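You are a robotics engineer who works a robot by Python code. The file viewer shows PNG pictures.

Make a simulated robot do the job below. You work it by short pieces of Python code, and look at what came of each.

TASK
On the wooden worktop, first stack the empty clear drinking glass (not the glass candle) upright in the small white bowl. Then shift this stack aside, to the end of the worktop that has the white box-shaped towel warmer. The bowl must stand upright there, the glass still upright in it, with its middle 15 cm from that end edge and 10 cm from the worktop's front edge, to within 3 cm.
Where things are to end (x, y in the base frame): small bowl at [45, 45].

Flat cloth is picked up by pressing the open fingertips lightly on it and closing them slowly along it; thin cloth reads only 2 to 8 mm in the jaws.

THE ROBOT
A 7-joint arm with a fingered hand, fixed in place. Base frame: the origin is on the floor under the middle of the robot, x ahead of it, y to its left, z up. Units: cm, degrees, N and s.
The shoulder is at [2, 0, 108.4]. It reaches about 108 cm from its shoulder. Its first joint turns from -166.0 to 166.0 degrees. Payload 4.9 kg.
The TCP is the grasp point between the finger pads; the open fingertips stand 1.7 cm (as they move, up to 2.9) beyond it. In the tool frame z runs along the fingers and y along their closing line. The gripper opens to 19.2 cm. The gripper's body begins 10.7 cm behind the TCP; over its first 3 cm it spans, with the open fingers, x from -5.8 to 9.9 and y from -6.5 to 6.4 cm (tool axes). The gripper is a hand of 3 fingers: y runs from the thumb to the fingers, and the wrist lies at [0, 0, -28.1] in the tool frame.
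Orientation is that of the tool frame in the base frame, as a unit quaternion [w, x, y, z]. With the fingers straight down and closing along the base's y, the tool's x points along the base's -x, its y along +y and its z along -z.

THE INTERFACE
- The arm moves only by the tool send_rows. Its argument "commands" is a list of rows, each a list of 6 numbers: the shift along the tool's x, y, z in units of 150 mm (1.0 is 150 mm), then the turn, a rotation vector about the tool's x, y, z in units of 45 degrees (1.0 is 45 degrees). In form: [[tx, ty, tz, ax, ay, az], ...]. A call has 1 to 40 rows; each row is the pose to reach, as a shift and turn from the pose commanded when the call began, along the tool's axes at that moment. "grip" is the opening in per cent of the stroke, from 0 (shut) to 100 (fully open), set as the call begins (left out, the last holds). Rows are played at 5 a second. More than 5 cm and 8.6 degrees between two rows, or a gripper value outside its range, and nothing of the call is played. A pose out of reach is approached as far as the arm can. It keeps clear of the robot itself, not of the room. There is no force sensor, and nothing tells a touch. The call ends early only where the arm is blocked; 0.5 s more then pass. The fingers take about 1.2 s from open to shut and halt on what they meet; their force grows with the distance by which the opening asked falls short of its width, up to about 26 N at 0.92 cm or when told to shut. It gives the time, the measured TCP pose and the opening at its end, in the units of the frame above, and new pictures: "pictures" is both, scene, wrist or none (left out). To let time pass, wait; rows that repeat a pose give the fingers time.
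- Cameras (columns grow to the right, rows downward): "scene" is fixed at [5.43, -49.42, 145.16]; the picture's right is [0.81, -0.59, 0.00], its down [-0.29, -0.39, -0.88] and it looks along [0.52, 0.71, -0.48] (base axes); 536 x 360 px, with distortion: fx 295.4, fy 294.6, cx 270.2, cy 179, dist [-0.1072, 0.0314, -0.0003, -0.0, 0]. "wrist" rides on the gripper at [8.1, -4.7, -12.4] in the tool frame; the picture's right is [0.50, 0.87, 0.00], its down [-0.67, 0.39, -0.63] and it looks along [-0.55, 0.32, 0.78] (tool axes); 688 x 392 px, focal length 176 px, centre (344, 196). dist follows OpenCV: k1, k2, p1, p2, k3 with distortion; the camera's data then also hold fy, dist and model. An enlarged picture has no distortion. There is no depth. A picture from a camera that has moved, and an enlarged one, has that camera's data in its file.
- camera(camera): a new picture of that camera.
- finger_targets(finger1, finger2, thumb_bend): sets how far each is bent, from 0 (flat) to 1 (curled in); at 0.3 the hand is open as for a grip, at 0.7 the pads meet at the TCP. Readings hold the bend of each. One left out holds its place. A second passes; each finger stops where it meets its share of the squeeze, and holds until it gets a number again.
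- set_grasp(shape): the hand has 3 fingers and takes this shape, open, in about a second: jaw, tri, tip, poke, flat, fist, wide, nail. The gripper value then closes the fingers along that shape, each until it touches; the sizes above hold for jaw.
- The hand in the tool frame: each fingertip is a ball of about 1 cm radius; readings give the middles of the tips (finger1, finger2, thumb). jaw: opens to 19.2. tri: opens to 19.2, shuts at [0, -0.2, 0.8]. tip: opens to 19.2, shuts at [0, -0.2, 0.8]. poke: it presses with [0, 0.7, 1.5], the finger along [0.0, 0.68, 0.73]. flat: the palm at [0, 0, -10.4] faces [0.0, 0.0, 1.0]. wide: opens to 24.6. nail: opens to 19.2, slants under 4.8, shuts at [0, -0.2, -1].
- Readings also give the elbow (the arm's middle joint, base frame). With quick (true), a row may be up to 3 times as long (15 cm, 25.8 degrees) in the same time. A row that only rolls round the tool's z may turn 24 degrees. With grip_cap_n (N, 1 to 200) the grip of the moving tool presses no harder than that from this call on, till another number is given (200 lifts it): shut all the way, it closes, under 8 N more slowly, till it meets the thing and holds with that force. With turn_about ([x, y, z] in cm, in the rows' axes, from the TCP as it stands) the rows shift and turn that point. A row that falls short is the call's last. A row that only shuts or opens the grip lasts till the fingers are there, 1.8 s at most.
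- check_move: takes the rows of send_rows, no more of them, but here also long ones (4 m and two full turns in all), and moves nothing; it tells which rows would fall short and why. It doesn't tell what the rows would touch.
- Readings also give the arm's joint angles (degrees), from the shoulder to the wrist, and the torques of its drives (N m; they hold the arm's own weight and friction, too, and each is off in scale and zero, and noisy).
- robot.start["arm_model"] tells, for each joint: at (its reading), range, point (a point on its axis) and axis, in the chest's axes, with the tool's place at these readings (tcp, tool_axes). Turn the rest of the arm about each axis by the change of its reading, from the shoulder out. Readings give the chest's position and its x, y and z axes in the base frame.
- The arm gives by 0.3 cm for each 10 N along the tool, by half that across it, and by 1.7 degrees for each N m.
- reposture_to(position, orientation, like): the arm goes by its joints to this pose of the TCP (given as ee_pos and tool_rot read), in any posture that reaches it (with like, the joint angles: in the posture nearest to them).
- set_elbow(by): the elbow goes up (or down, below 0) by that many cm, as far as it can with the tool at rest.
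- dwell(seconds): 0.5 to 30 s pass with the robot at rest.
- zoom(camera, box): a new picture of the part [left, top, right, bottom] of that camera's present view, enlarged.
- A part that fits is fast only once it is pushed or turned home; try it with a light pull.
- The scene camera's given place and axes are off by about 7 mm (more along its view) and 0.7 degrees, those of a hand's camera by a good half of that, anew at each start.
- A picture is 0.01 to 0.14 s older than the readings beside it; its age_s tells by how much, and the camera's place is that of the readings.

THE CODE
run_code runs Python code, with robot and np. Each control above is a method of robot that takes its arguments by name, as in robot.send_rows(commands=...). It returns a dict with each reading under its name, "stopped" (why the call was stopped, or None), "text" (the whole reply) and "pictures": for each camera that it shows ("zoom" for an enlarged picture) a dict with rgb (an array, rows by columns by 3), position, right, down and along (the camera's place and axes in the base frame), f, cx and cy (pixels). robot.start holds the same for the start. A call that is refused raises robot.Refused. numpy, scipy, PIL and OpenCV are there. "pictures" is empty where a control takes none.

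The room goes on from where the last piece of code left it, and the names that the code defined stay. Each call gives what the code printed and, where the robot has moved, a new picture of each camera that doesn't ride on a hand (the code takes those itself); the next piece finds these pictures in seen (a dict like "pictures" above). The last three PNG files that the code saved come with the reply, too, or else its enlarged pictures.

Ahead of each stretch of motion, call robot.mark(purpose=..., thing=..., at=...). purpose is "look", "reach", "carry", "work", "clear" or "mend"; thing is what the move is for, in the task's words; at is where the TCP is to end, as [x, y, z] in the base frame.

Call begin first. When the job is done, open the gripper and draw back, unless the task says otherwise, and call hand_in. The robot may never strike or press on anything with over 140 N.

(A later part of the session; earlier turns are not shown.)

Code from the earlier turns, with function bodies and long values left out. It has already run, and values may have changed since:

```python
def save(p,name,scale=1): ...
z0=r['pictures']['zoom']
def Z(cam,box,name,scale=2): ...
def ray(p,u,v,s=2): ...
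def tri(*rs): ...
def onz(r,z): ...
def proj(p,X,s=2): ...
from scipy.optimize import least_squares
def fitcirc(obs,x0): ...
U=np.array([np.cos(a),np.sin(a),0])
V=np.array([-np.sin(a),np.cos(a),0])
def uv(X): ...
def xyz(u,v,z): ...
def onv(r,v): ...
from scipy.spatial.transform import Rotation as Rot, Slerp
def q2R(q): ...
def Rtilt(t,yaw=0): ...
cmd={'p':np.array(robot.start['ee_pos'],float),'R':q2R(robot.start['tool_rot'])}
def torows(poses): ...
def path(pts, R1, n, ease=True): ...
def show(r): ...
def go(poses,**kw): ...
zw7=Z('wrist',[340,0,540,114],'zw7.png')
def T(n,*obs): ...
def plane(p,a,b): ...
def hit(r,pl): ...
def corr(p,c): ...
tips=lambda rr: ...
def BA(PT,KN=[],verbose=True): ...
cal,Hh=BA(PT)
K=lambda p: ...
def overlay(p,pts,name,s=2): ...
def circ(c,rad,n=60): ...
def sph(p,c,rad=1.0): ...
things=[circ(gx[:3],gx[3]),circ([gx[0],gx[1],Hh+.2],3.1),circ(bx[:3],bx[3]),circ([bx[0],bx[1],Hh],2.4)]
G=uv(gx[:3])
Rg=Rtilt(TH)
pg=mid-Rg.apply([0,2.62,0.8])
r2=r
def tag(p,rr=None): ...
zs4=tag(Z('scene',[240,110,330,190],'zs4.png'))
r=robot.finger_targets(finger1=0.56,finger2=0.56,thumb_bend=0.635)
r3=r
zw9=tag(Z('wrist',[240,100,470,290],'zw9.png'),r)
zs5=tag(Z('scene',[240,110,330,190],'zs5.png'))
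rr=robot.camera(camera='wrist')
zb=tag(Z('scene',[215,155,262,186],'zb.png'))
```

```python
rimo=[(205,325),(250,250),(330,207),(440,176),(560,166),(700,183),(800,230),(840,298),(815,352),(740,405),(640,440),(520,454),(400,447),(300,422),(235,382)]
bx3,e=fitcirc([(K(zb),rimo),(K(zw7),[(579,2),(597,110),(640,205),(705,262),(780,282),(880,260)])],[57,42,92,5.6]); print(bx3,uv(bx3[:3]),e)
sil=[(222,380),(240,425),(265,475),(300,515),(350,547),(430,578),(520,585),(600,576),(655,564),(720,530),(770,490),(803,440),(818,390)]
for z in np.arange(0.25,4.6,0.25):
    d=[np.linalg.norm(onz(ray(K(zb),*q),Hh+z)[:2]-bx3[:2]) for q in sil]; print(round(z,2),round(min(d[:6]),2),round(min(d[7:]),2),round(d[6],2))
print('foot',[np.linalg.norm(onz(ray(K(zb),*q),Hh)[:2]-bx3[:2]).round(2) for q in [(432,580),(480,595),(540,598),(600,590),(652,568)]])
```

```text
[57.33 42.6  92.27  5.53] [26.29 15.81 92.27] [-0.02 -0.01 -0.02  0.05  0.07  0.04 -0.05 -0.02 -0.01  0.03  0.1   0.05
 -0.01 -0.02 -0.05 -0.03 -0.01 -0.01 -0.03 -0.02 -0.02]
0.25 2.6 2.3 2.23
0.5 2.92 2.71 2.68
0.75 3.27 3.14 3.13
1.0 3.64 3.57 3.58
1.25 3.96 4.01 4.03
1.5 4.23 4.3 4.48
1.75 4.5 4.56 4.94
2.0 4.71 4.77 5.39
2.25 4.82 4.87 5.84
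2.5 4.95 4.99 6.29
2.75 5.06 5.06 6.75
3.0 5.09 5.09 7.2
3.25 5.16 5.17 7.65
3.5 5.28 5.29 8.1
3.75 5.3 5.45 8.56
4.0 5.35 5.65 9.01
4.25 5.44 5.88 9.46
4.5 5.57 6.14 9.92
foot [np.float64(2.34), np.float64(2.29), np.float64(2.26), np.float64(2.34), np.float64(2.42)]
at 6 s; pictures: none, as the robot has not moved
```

```python
from scipy.interpolate import CubicSpline
def spline(pts,R1,n):
    P=np.array([cmd['p']]+[np.asarray(p,float) for p in pts]); d=np.r_[0,np.cumsum(np.linalg.norm(np.diff(P,axis=0),axis=1))]
    cs=CubicSpline(d/d[-1],P,bc_type='natural'); sl=Slerp([0,1],Rot.concatenate([cmd['R'],R1]))
    return [(cs(s),sl(min(s,1))) for s in (1-np.cos(np.pi*np.arange(1,n+1)/n))/2]
B=uv(bx3[:3]); P0=uv(pg); off=P0-np.array([G[0],G[1],Hh])   # TCP relative to the glass's base centre
def tcp_for(u,v,h): return xyz(u+off[0],v+off[1],Hh+h+off[2])
way=[tcp_for(45.6,15.6,2.0),tcp_for(43,13.2,4.6),tcp_for(35.5,13.2,6.2),tcp_for(28.6,15.1,5.9),tcp_for(B[0],B[1],3.3)]
ps=spline(way,Rg,20)
for p,_ in ps:
    g=uv(p)-off; print(g-[0,0,Hh],round(np.hypot(g[0]-B[0],g[1]-B[1]),1))
robot.mark(purpose='carry',thing='empty clear drinking glass',at=list(map(float,tcp_for(B[0],B[1],1.3))))
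r=go(ps,pictures='both'); r4=r
w4=tag(r['pictures']['wrist'],r)
zw11=tag(Z('wrist',[240,80,470,270],'zw11.png'),r)
zs6=tag(Z('scene',[200,125,290,190],'zs6.png'))
def held(rr,ref=r3):
    # glass circles carried along with the tool since ref
    Ra,Rb=q2R(ref['tool_rot']),q2R(rr['tool_rot'])
    return [np.array(rr['ee_pos'])+(Rb*Ra.inv()).apply(c-np.array(ref['ee_pos'])) for c in things[:2]]
bowlc=[circ(bx3[:3],bx3[3])]
overlay(zw11,held(r)+bowlc+[sph(zw11,t) for t in tips(r)],'zw11.png'); overlay(zs6,held(r)+bowlc+[sph(zs6,t) for t in tips(r)],'zs6.png')
```

```text
[45.75 16.99  0.13] 19.5
[45.76 16.72  0.51] 19.5
[45.75 16.27  1.13] 19.5
[45.62 15.65  1.94] 19.3
[45.17 14.86  2.86] 18.9
[44.29 13.98  3.78] 18.1
[42.99 13.2   4.6 ] 16.9
[41.38 12.73  5.22] 15.4
[39.53 12.62  5.64] 13.6
[37.52 12.81  5.94] 11.6
[35.44 13.21  6.21] 9.5
[33.41 13.71  6.49] 7.4
[31.55 14.22  6.63] 5.5
[29.97 14.68  6.47] 3.8
[28.72 15.06  5.97] 2.5
[27.79 15.35  5.22] 1.6
[27.13 15.56  4.45] 0.9
[26.66 15.7   3.82] 0.4
[26.39 15.79  3.43] 0.1
[26.29 15.81  3.3 ] 0.0
{'stopped': None, 'time_s': 10.6, 'ee_pos': [55.84, 40.87, 97.96], 'tool_rot': [0.08, 0.371, 0.904, 0.198], 'finger_gap': 5.15, 'bend': [0.54, 0.54, 0.64], 'fingertips': [[4.2, 2.4, 0.94], [-4.08, 2.34, 0.97], [-0.02, -2.79, 0.86]], 'joint angles': [-42.5, 12.4, 18.4, 86.6, 2.3, 38.0, -4.4], 'joint torques': [-0.68, -22.35, -28.97, -12.04, -0.73, -0.84, -0.08]}
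uv [26.45 13.54 97.96]
zw11.png (392, 688, 3) 362.7 321.3 239.3
zs6.png (357, 536, 3) 1606.4 406.4 297.0
at 11 s; pictures: scene, zw11.png, zs6.png
```

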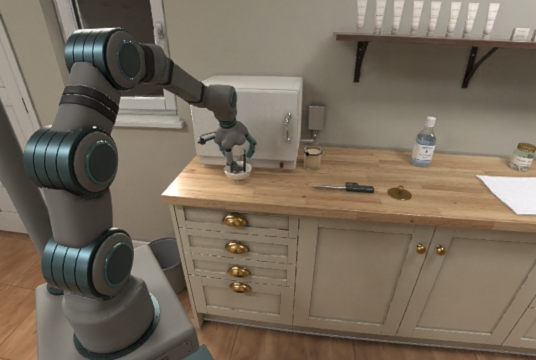

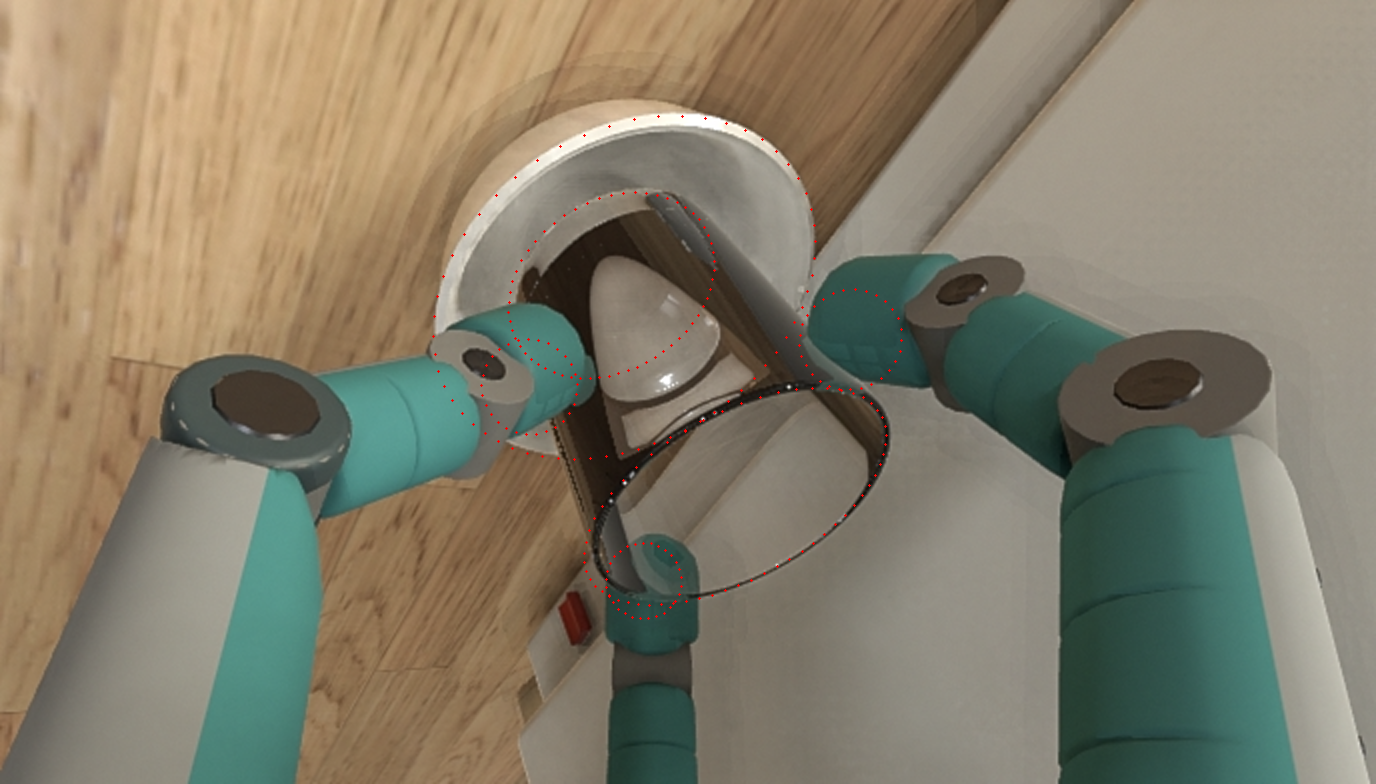

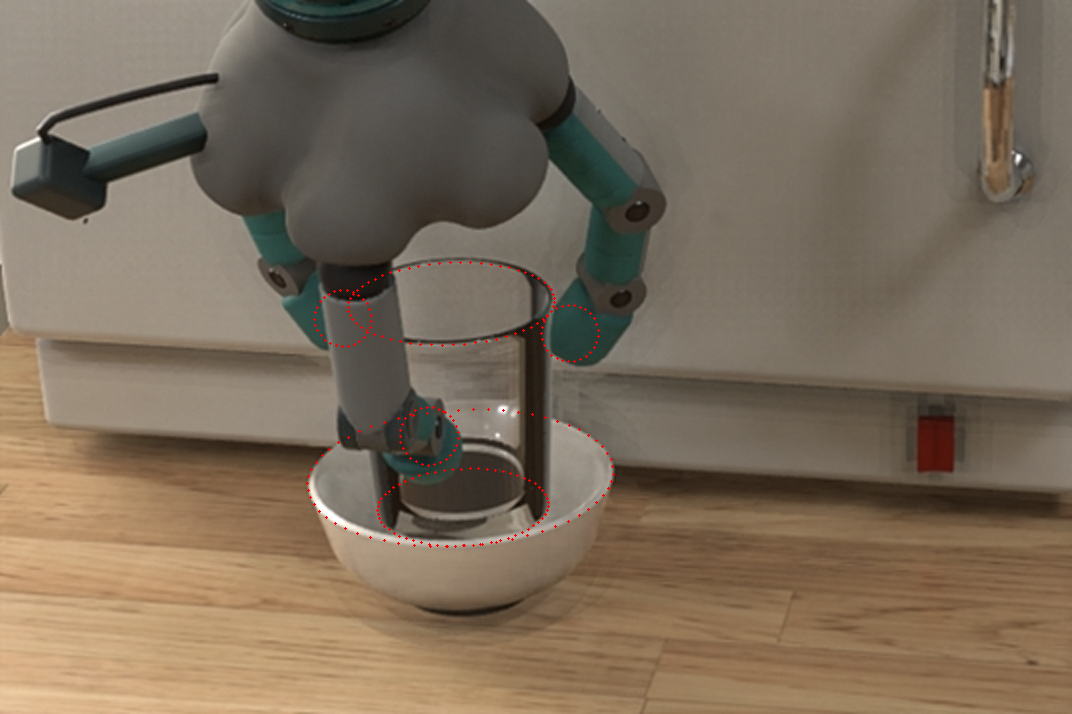

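```python
def fitglass(rim,base,x0):
    def model(x):
        Rm=Rot.from_rotvec(x[3]*U+x[4]*V,degrees=True); c=xyz(*x[:3])
        return c+Rm.apply(circ([0,0,8.3],3.63,720)), c+Rm.apply(circ([0,0,0.2],3.14,720))
    def res(x):
        m=model(x); out=[]
        for mm,obs in zip(m,(rim,base)):
            for p,pts in obs:
                q=proj(K(p),mm); cen=q.mean(0)
                for pt in pts:
                    dd=np.linalg.norm(q-pt,axis=1); i=dd.argmin(); t=q[(i+1)%720]-q[i-1]; t/=np.linalg.norm(t); out.append(t[0]*(pt[1]-q[i][1])-t[1]*(pt[0]-q[i][0]))
        return np.array(out)
    s=least_squares(res,x0,diff_step=1e-4,x_scale=[1,1,1,5,5]); return s.x,s.fun.round(0),model(s.x)
x,e,m=fitglass([(zw11,[(592,545),(610,492),(660,437),(730,397),(800,381),(860,390),(888,430),(875,485),(830,535),(760,577),(690,598),(630,592)]),(zs6,[(455,258),(520,267),(553,298),(520,333),(450,346)])],[(zw11,[(514,300),(530,255),(575,212),(640,188),(680,197)])],[26.3,15.8,91,0.1,0.1]); print(x,e,'base over table',x[2]-Hh)
bx4,e=fitcirc([(K(zb),rimo),(K(zw11),[(435,325),(447,265),(490,197),(560,143),(630,117),(690,112),(750,130),(795,172),(815,235),(520,445),(555,455)])],[57,42,92,5.6]); print(bx4,uv(bx4[:3]),e)
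print([uv(t) for t in tips(r)])
```

```text
[26.28 15.91 90.81  1.28 -0.02] [-3. -1.  2.  2. -0. -3. -4.  1.  2.  1. -0. -4.  3.  3.  1.  0. -2.  3.
  1. -1.  2.  0.] base over table 3.145881481511907
[57.33 42.66 92.23  5.54] [26.25 15.86 92.23] [-0.05 -0.03 -0.03  0.06  0.1   0.07 -0.01  0.   -0.    0.02  0.09  0.02
 -0.05 -0.06 -0.09  0.    0.05  0.08  0.06  0.05  0.05  0.   -0.06 -0.07
 -0.14 -0.07]
[array([22.25, 16.11, 98.12]), array([30.53, 16.07, 98.05]), array([26.46, 11.36, 96.01])]
at 11 s; pictures: none, as the robot has not moved
```

```python
basec=xyz(*x[:3]); Rn=Rtilt(24); dR=Rn*cmd['R'].inv()
pn=xyz(26.27,15.84,Hh+1.12)+dR.apply(cmd['p']-basec); print(uv(pn),uv(cmd['p']))
r=go(path([pn],Rn,6),pictures='both'); r5=r
zw12=tag(Z('wrist',[240,80,470,270],'zw12.png'),r)
zs7=tag(Z('scene',[210,140,270,184],'zs7.png'))
def carried(cs,ra,rb): return [np.array(rb['ee_pos'])+(q2R(rb['tool_rot'])*q2R(ra['tool_rot']).inv()).apply(c[::12]-np.array(ra['ee_pos'])) for c in cs]
bowlc=[circ(bx4[:3],bx4[3])]
overlay(zw12,carried(m,r4,r)+bowlc,'zw12.png'); overlay(zs7,carried(m,r4,r)+bowlc,'zs7.png')
```

```text
[26.33 13.65 95.88] [26.34 13.6  97.86]
{'stopped': None, 'time_s': 12.1, 'ee_pos': [55.86, 40.97, 96.02], 'tool_rot': [0.077, 0.371, 0.905, 0.194], 'finger_gap': 5.15, 'bend': [0.54, 0.54, 0.64], 'fingertips': [[4.2, 2.4, 0.94], [-4.08, 2.34, 0.97], [-0.02, -2.79, 0.86]], 'joint angles': [-42.5, 13.6, 19.2, 86.5, 2.2, 36.6, -4.4], 'joint torques': [-1.2, -21.38, -28.87, -12.29, -0.77, -0.84, 0.01]}
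uv [26.39 13.63 96.02]
zw12.png (392, 688, 3) 362.7 321.3 239.3
zs7.png (357, 536, 3) 2378.6 512.5 316.6
at 12 s; pictures: scene, zw12.png, zs7.png
```

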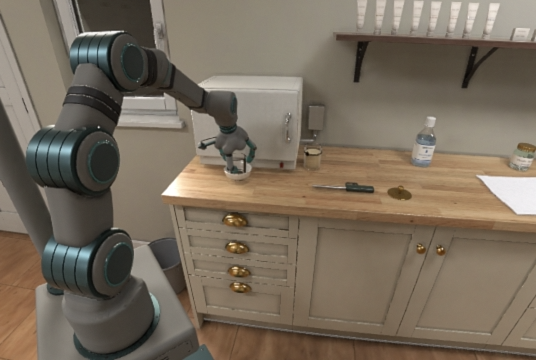

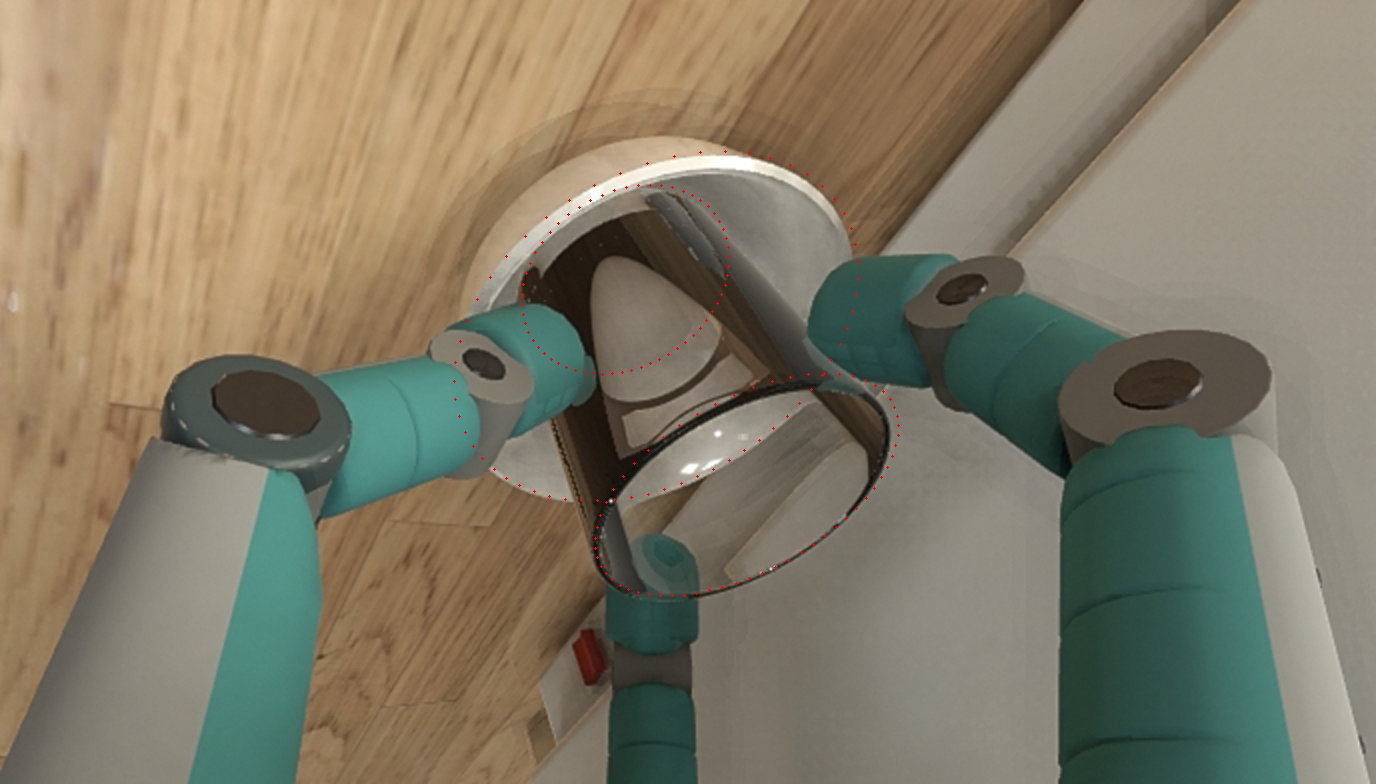

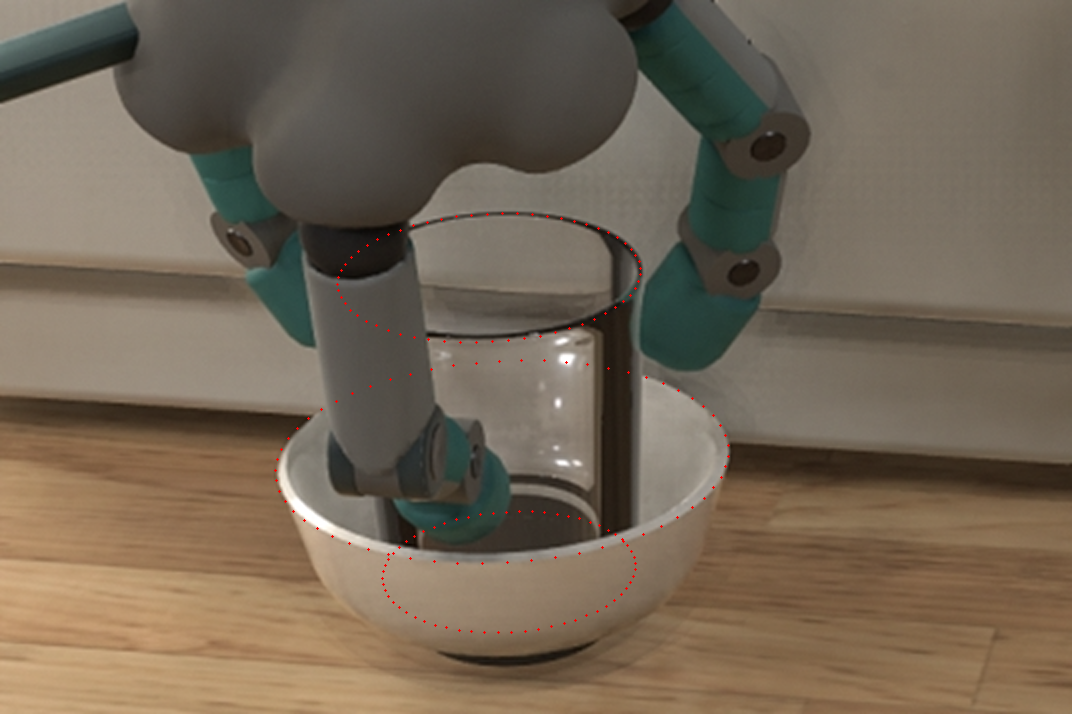

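```python
def jointpos(p,rr,px,ang,side):
    Rt=q2R(rr['tool_rot']); e=np.array([np.cos(np.radians(ang)),np.sin(np.radians(ang)),0]); n=np.array([-e[1],e[0],0])*side
    X=hit(ray(K(p),*px),(np.array(rr['ee_pos'])+Rt.apply(n*1.25),Rt.apply(n))); t=Rt.inv().apply(X-np.array(rr['ee_pos'])); return round(t@e,2),round(t[2],2)
print('open',jointpos(z0,robot.start,(420,171),30,-1),jointpos(z0,robot.start,(379,287),30,-1),'r6.3',jointpos(zs4,r2,(741,379),150,1),jointpos(zs4,r2,(724,446),150,1))
robot.mark(purpose='clear',thing='empty clear drinking glass',at=list(map(float,cmd['p'])))
r=robot.finger_targets(finger1=0.42,finger2=0.42,thumb_bend=0.622); show(r); r6=r
zw13=tag(Z('wrist',[240,80,470,270],'zw13.png'),r)
zs8=tag(Z('scene',[210,140,270,184],'zs8.png'))
upr=[circ([bx4[0],bx4[1],Hh+1.1+8.3],3.63),circ([bx4[0],bx4[1],Hh+1.3],3.14)]
overlay(zw13,upr+bowlc,'zw13.png'); overlay(zs8,upr+bowlc,'zs8.png')
```

```text
open (np.float64(8.62), np.float64(-5.65)) (np.float64(10.05), np.float64(-1.8)) r6.3 (np.float64(8.25), np.float64(-5.6)) (np.float64(7.61), np.float64(-1.62))
{'stopped': None, 'time_s': 13.4, 'ee_pos': [55.9, 41.01, 96.0], 'tool_rot': [0.078, 0.371, 0.905, 0.191], 'finger_gap': 7.55, 'bend': [0.44, 0.44, 0.62], 'fingertips': [[6.35, 3.5, 0.92], [-6.16, 3.56, 0.87], [0.05, -2.88, 0.77]], 'joint angles': [-42.5, 14.0, 19.1, 86.1, 2.0, 37.1, -4.2], 'joint torques': [-0.1, -20.84, -27.48, -11.51, -0.77, -0.59, 0.1]}
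uv [26.39 13.68 96.  ]
zw13.png (392, 688, 3) 362.7 321.3 239.3
zs8.png (357, 536, 3) 2378.6 512.5 316.6
at 13 s; pictures: scene, zw13.png, zs8.png
```

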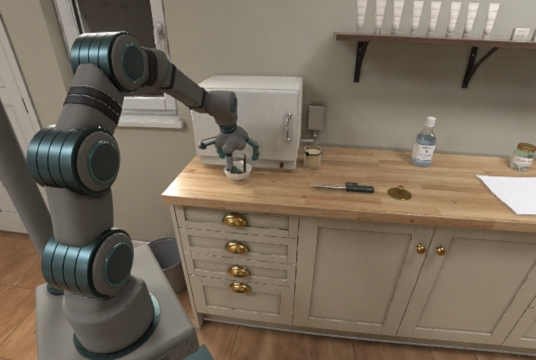

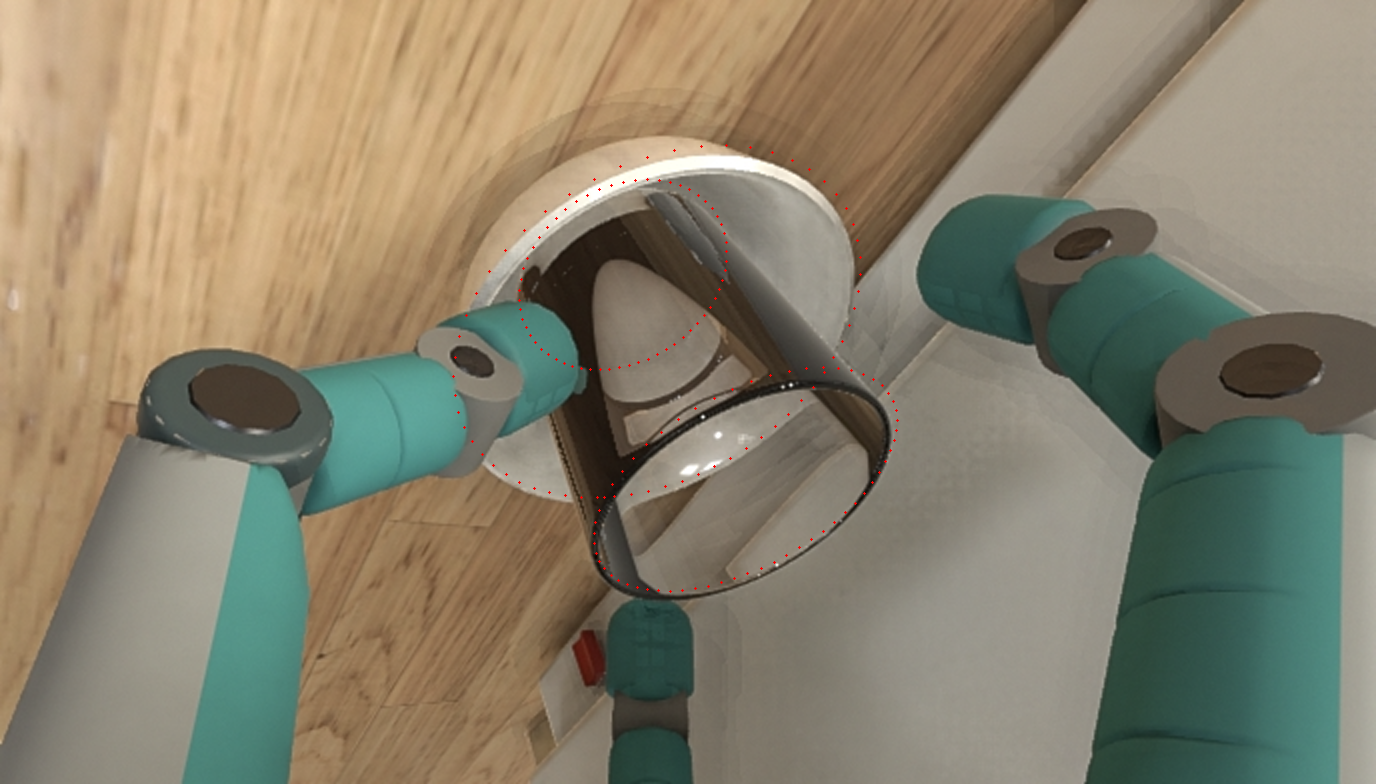

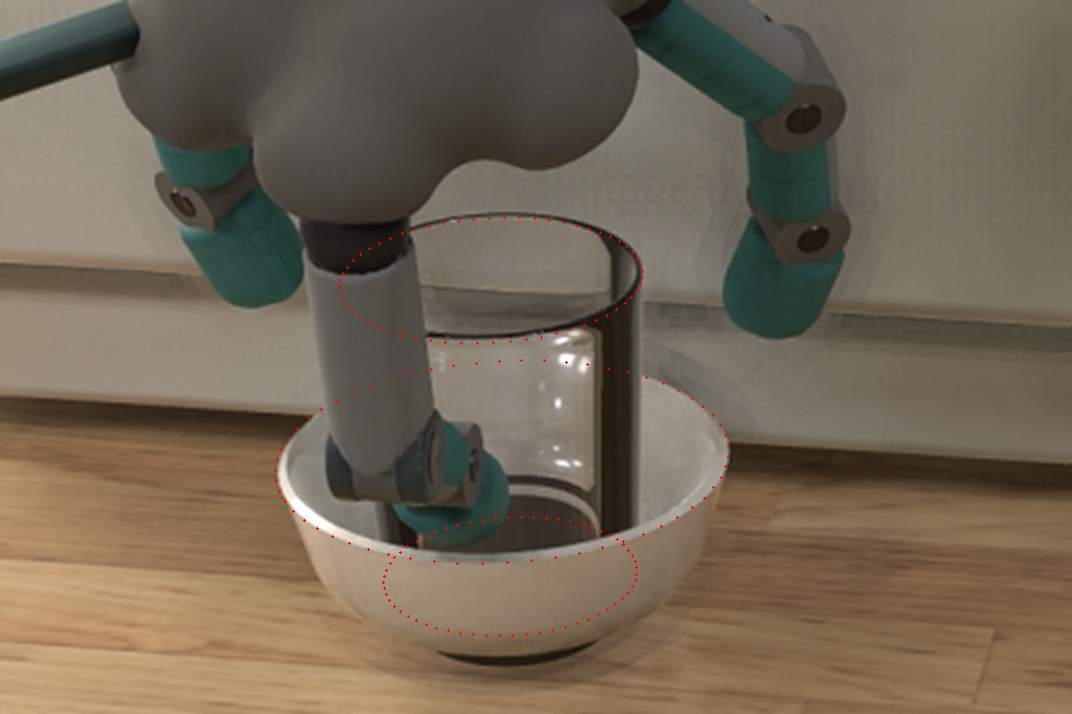

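```python
B=uv(bx4[:3]); Rb=Rtilt(4)
pb=xyz(B[0]-0.05,B[1]-1.2,Hh+3.95)
robot.mark(purpose='reach',thing='small white bowl',at=list(map(float,pb)))
r=go(path([xyz(26.28,13.5,96.6)],Rtilt(12),4))
r=go(path([xyz(26.25,14.3,96.3),xyz(B[0]-0.05,B[1]-1.2,95.5),pb],Rb,9),grip=73,pictures='both'); r7=r
zw14=tag(Z('wrist',[220,90,480,290],'zw14.png'),r)
zs9=tag(Z('scene',[195,125,280,190],'zs9.png'))
save(r['pictures']['wrist'],'w7.png',2)
overlay(zw14,upr+bowlc+[sph(zw14,t) for t in tips(r)],'zw14.png'); overlay(zs9,upr+bowlc+[sph(zs9,t) for t in tips(r)],'zs9.png')
print([uv(t)-[B[0],B[1],Hh] for t in tips(r)])
```

```text
{'stopped': None, 'time_s': 14.6, 'ee_pos': [55.65, 40.89, 96.63], 'tool_rot': [0.039, 0.378, 0.92, 0.098], 'finger_gap': 7.98, 'bend': [0.42, 0.42, 0.62], 'fingertips': [[6.64, 3.84, 0.75], [-6.56, 3.82, 0.79], [0.05, -2.88, 0.77]], 'joint angles': [-42.8, 22.5, 14.7, 75.8, 0.7, 55.0, -2.8], 'joint torques': [-0.68, -22.72, -28.5, -11.11, -0.72, -0.4, 0.0]}
uv [26.3  13.42 96.63]
{'stopped': None, 'time_s': 16.6, 'ee_pos': [56.48, 41.88, 91.59], 'tool_rot': [0.011, 0.38, 0.924, 0.033], 'finger_gap': 13.63, 'bend': [0.41, 0.41, 0.42], 'fingertips': [[7.02, 4.07, 0.81], [-6.91, 4.02, 0.83], [-0.03, -7.88, 0.77]], 'joint angles': [-43.0, 34.3, 13.0, 65.9, 0.5, 62.9, -2.5], 'joint torques': [-0.94, -25.82, -29.04, -11.19, -0.81, -0.21, 0.05]}
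uv [26.2  14.71 91.59]
zw14.png (392, 688, 3) 344.5 332.2 207.8
zs9.png (357, 536, 3) 1604.2 447.5 297.1
[array([-7.07,  2.98,  3.44]), array([6.86, 2.91, 3.35]), array([-0.05, -8.96,  2.61])]
at 17 s; pictures: scene, w7.png, zw14.png, zs9.png
```

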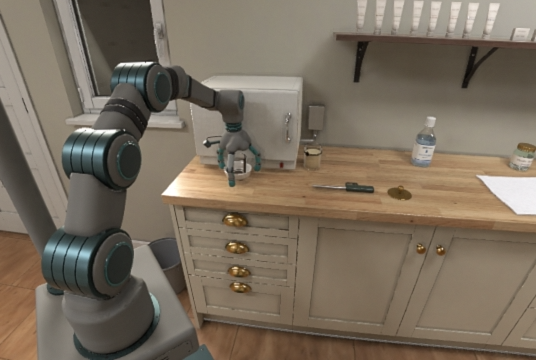

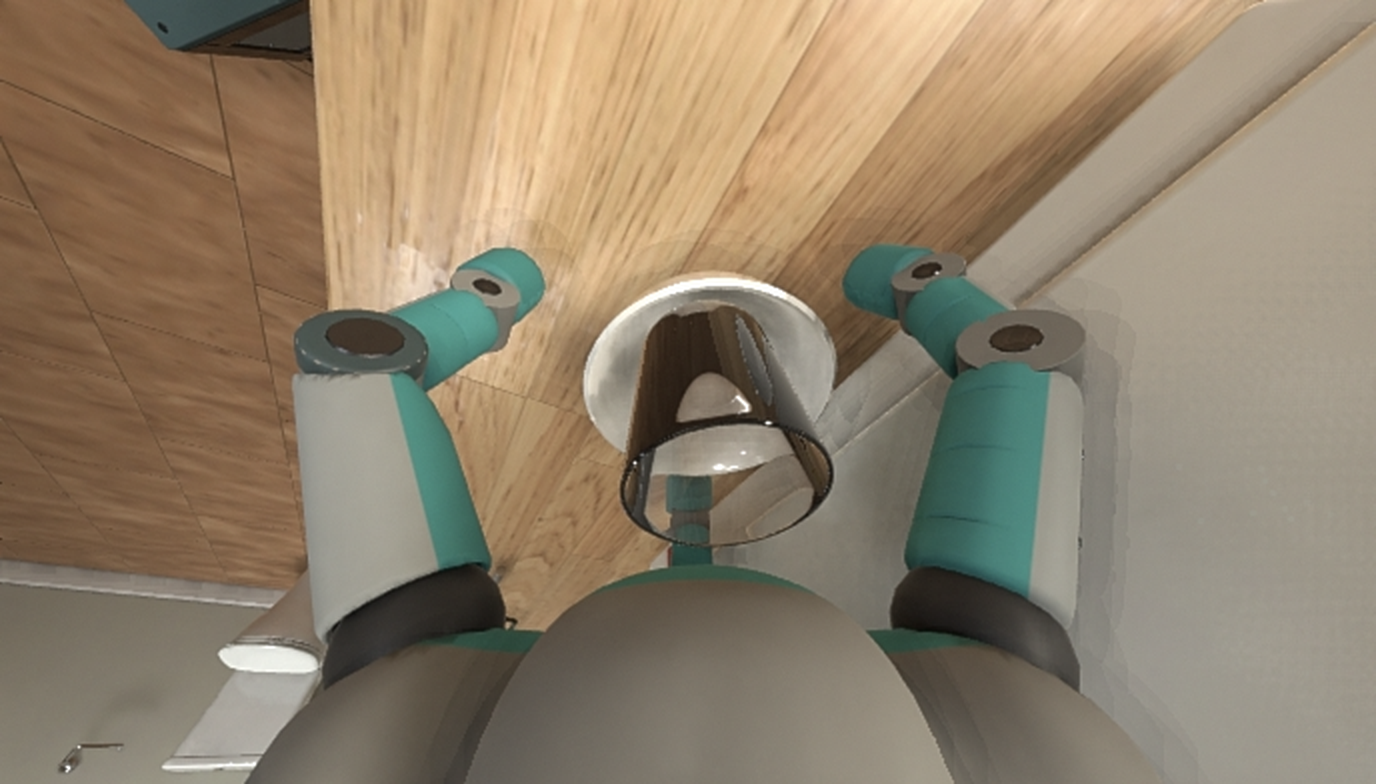

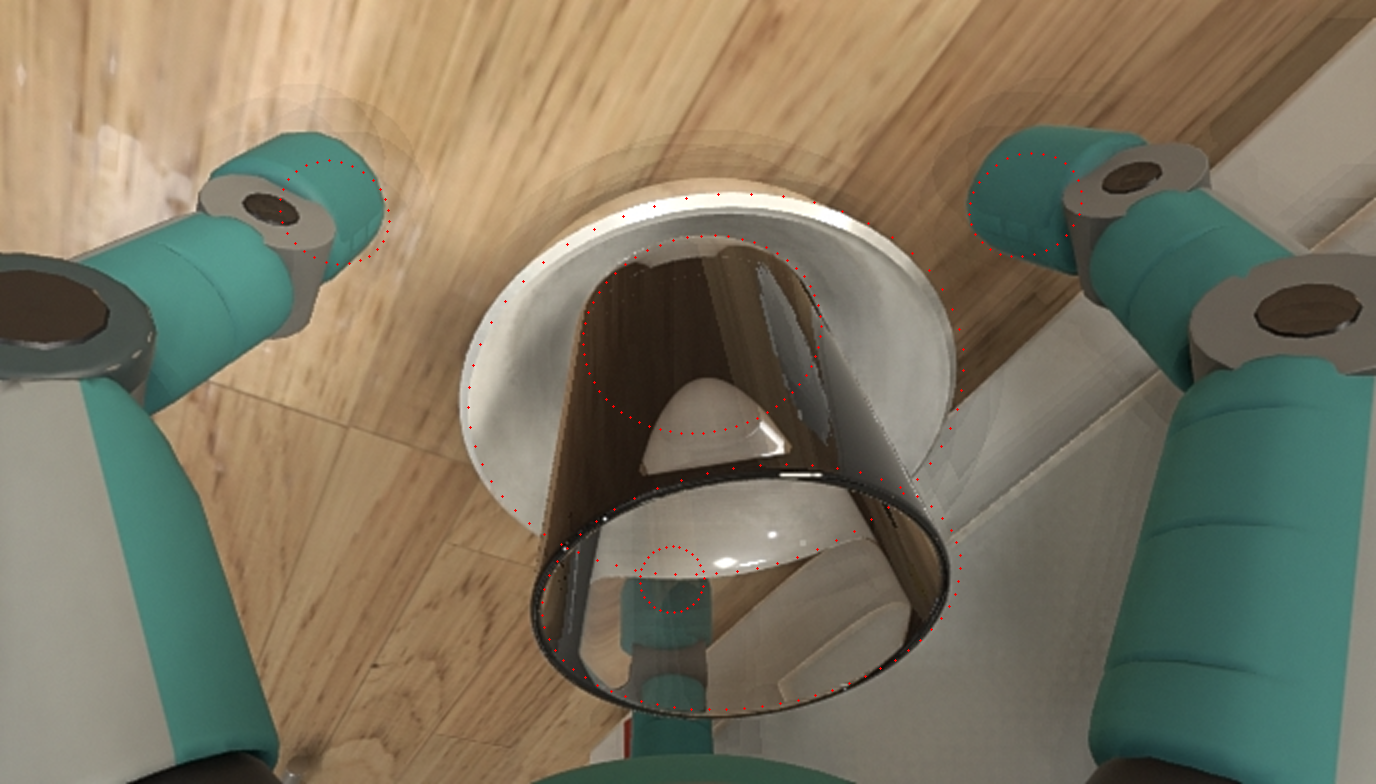

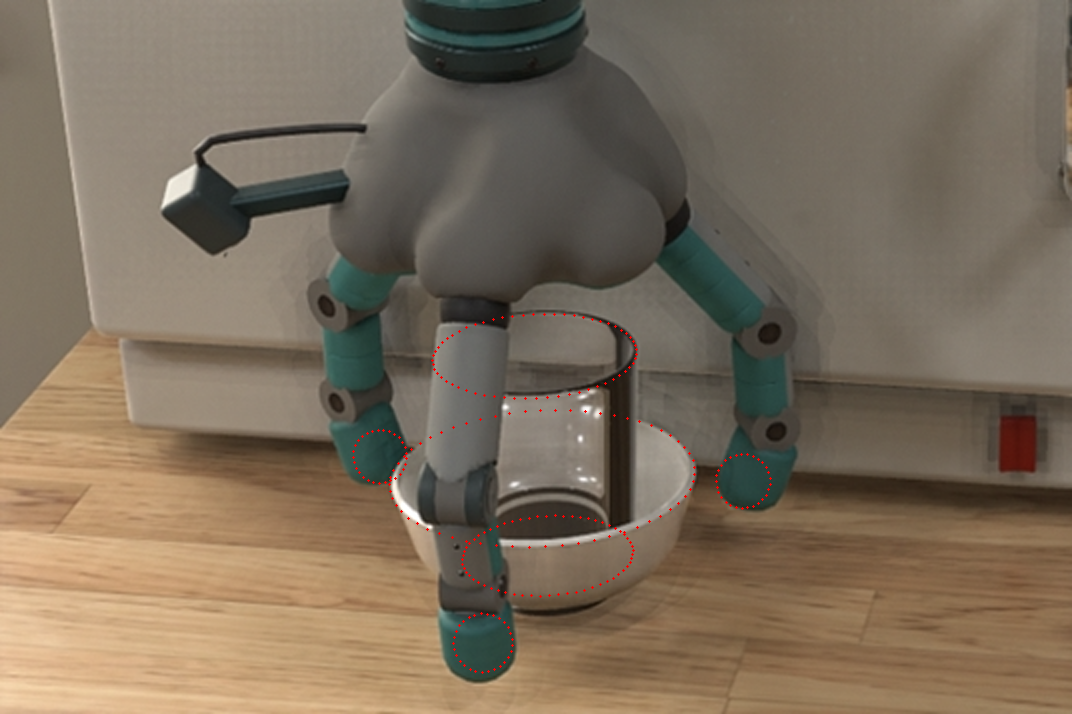

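```python
r=robot.finger_targets(finger1=0.50,finger2=0.50,thumb_bend=0.58); show(r); r8=r
import time
zw15=tag(Z('wrist',[220,90,480,290],'zw15.png'),r)
zs10=tag(Z('scene',[195,125,280,190],'zs10.png'))
overlay(zw15,upr+bowlc+[sph(zw15,t) for t in tips(r)],'zw15.png'); overlay(zs10,upr+bowlc+[sph(zs10,t) for t in tips(r)],'zs10.png')
print([uv(t)-[B[0],B[1],Hh] for t in tips(r)])
```

```text
{'stopped': None, 'time_s': 17.9, 'ee_pos': [56.48, 41.86, 91.62], 'tool_rot': [0.01, 0.38, 0.924, 0.032], 'finger_gap': 7.88, 'bend': [0.48, 0.48, 0.55], 'fingertips': [[5.35, 2.93, 0.81], [-5.43, 3.03, 0.79], [0.0, -4.72, 0.94]], 'joint angles': [-43.0, 34.2, 13.0, 65.9, 0.5, 63.0, -2.5], 'joint torques': [-1.28, -25.39, -29.98, -12.45, -0.73, -0.19, -0.04]}
uv [26.21 14.69 91.62]
zw15.png (392, 688, 3) 344.5 332.2 207.8
zs10.png (357, 536, 3) 1604.2 447.5 297.1
[array([-5.39,  1.82,  3.38]), array([5.39, 1.9 , 3.34]), array([-0.06, -5.81,  2.71])]
at 18 s; pictures: scene, zw15.png, zs10.png
```

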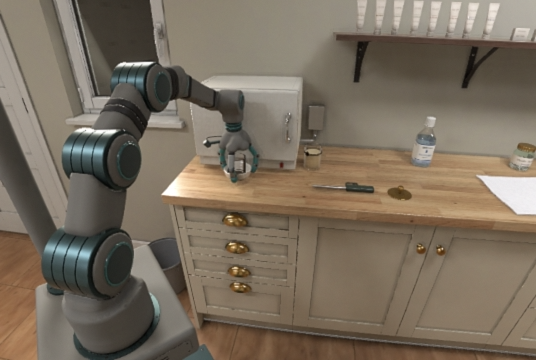

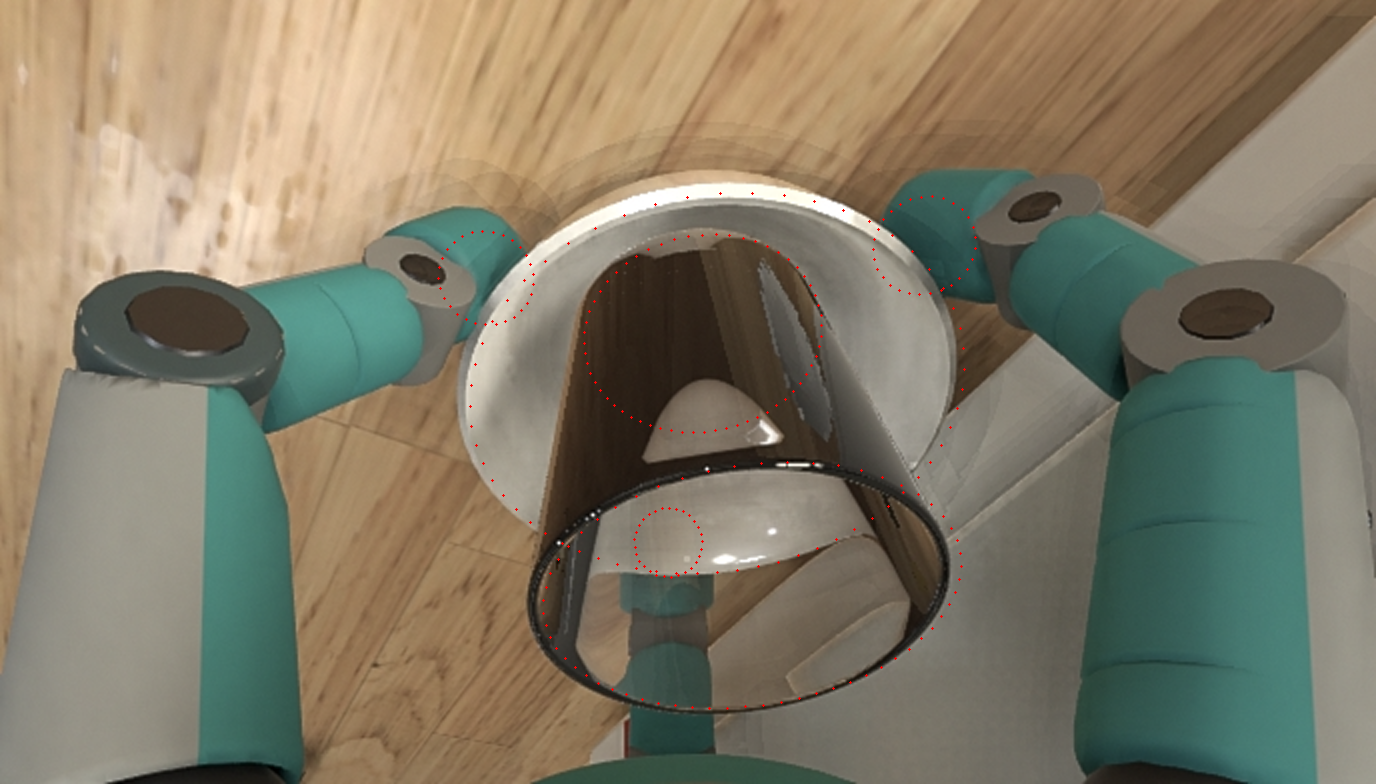

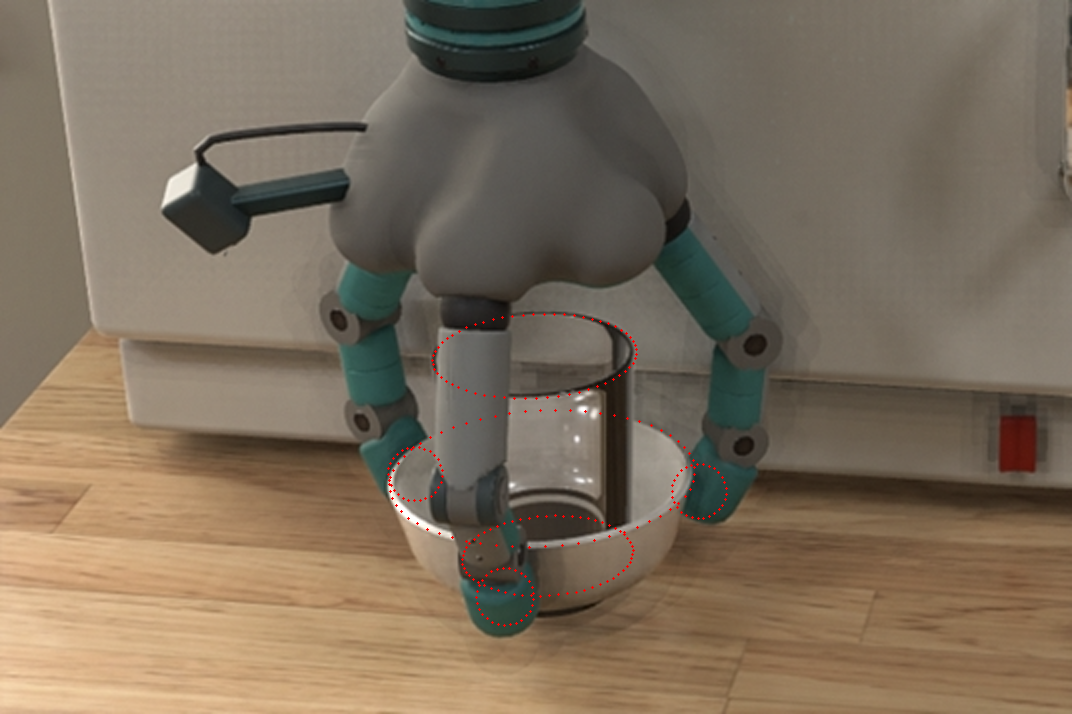

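```python
goal=np.array([45.2,45.2]); dxy=np.r_[goal-(bx4[:2]+(-0.1*U-0.1*V)[:2]),0]; pe=pb+dxy-np.array([0,0,0.03])
ps=path([pb+[0,0,3.0]-1.0*V,pe+[0,0,3.0],pe],Rb,16)
print([uv(p) for p,_ in ps])
robot.mark(purpose='carry',thing='small white bowl with the glass in it',at=list(map(float,pe)))
r=go(ps,pictures='both'); r9=r
zw16=tag(Z('wrist',[220,90,480,290],'zw16.png'),r)
zs11=tag(Z('scene',[155,125,265,210],'zs11.png'))
gc=[circ([goal[0],goal[1],bx4[2]],5.54),circ([goal[0],goal[1],Hh+9.45],3.63),circ([goal[0],goal[1],Hh],2.3)]
overlay(zw16,gc,'zw16.png'); overlay(zs11,gc,'zs11.png')
```

```text
[array([26.2 , 14.63, 91.7 ]), array([26.16, 14.53, 91.94]), array([26.  , 14.31, 92.3 ]), array([25.6 , 13.96, 92.73]), array([24.9 , 13.42, 93.16]), array([23.86, 12.72, 93.52]), array([22.53, 11.88, 93.76]), array([21.04, 10.98, 93.85]), array([19.55, 10.11, 93.76]), array([18.23,  9.35, 93.51]), array([17.19,  8.77, 93.14]), array([16.48,  8.38, 92.71]), array([16.09,  8.17, 92.28]), array([15.93,  8.08, 91.91]), array([15.89,  8.05, 91.67]), array([15.88,  8.05, 91.58])]
{'stopped': None, 'time_s': 21.4, 'ee_pos': [44.47, 44.27, 91.71], 'tool_rot': [0.01, 0.38, 0.924, 0.033], 'finger_gap': 7.82, 'bend': [0.48, 0.47, 0.57], 'fingertips': [[5.34, 3.43, 0.78], [-5.37, 3.47, 0.78], [-0.05, -4.23, 0.76]], 'joint angles': [-52.7, 20.1, 17.9, 81.7, -0.3, 56.3, 7.6], 'joint torques': [0.23, -23.55, -29.15, -11.06, -0.87, -0.22, -0.05]}
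uv [15.97  7.98 91.71]
zw16.png (392, 688, 3) 344.5 332.2 207.8
zs11.png (357, 536, 3) 1215.2 520.3 226.9
at 21 s; pictures: scene, zw16.png, zs11.png
```

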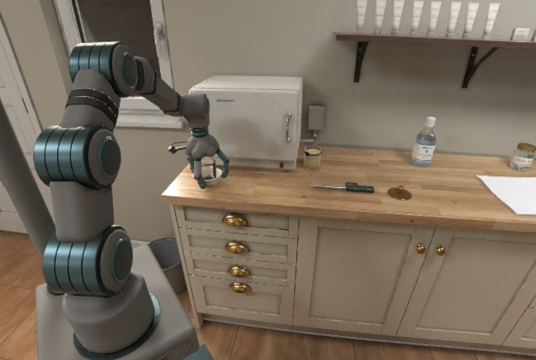

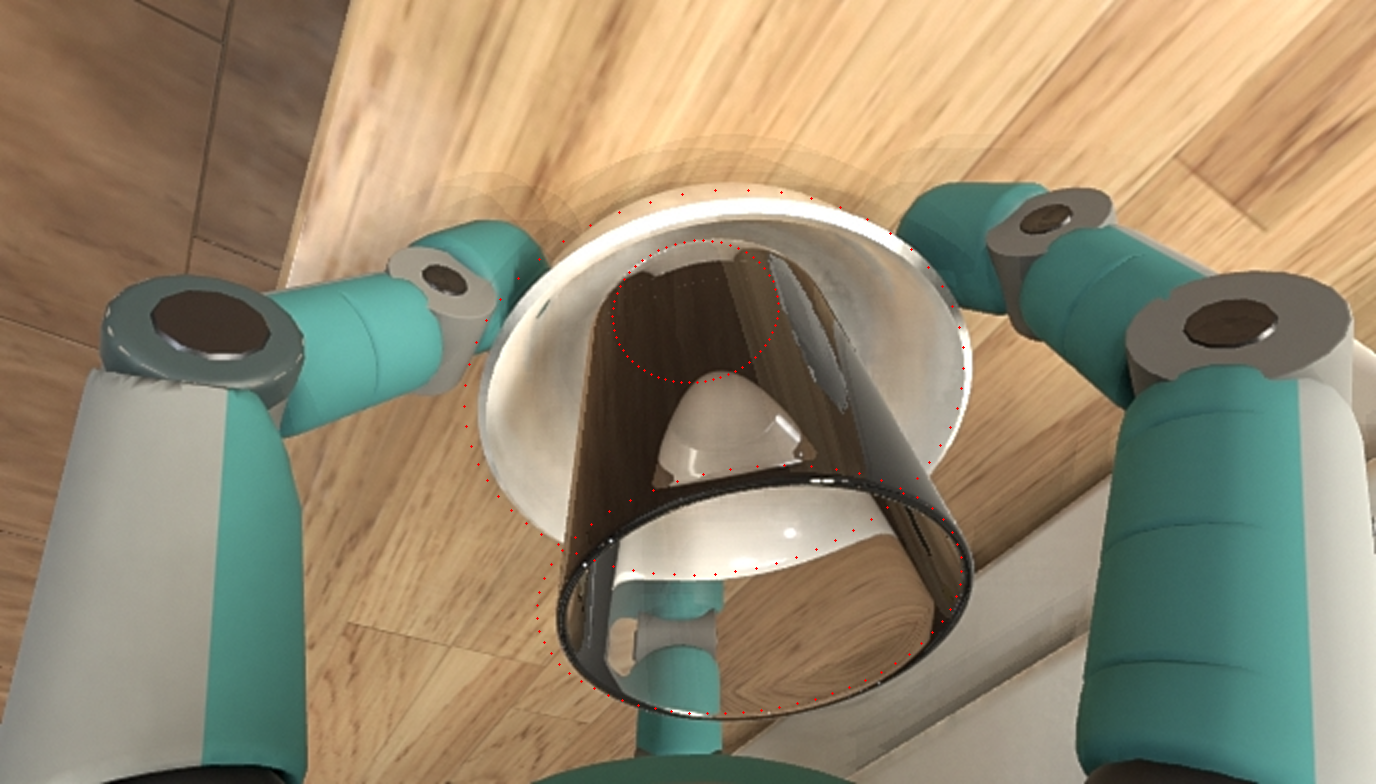

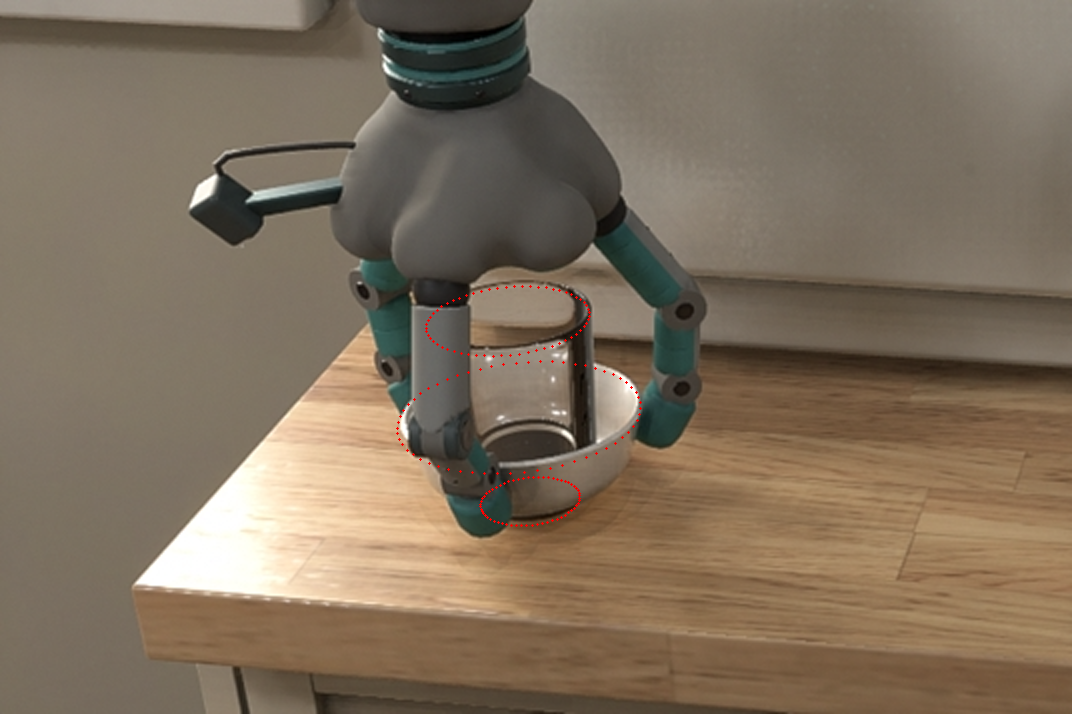

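```python
f,e=fitcirc([(K(zw16),[(478,415),(495,335),(560,258),(650,212),(750,197),(850,213),(930,265),(972,365),(960,425),(500,485),(540,528)]),(K(zs11),[(640,402),(622,375),(625,432),(580,456),(520,470)])],[45,45,92,5.5]); print(f,uv(f[:3]),e)
f0,e=fitcirc([(K(zw14),[(459,400),(480,315),(540,253),(630,206),(730,190),(830,206),(915,260),(957,360),(945,425),(480,480),(520,520)]),(K(zs9),[(696,470),(675,437),(675,510),(620,535),(550,546)])],[57,42,92,5.5]); print(f0,uv(f0[:3]),e)
zs12=tag(Z('scene',[188,160,232,192],'zs12.png'))
```

```text
[45.34 45.4  92.27  5.51] [15.79  9.39 92.27] [-0.02  0.    0.02  0.02 -0.01 -0.   -0.02 -0.02 -0.02 -0.01 -0.02 -0.03
  0.09 -0.01 -0.05  0.07]
[57.23 42.5  92.3   5.57] [26.3  15.68 92.3 ] [-0.02  0.07  0.02  0.03  0.03  0.02  0.   -0.04 -0.06  0.   -0.11  0.01
  0.08  0.09  0.01 -0.12]
zs12.png (357, 536, 3) 3266.4 937.7 211.9
at 21 s; pictures: zs12.png
```

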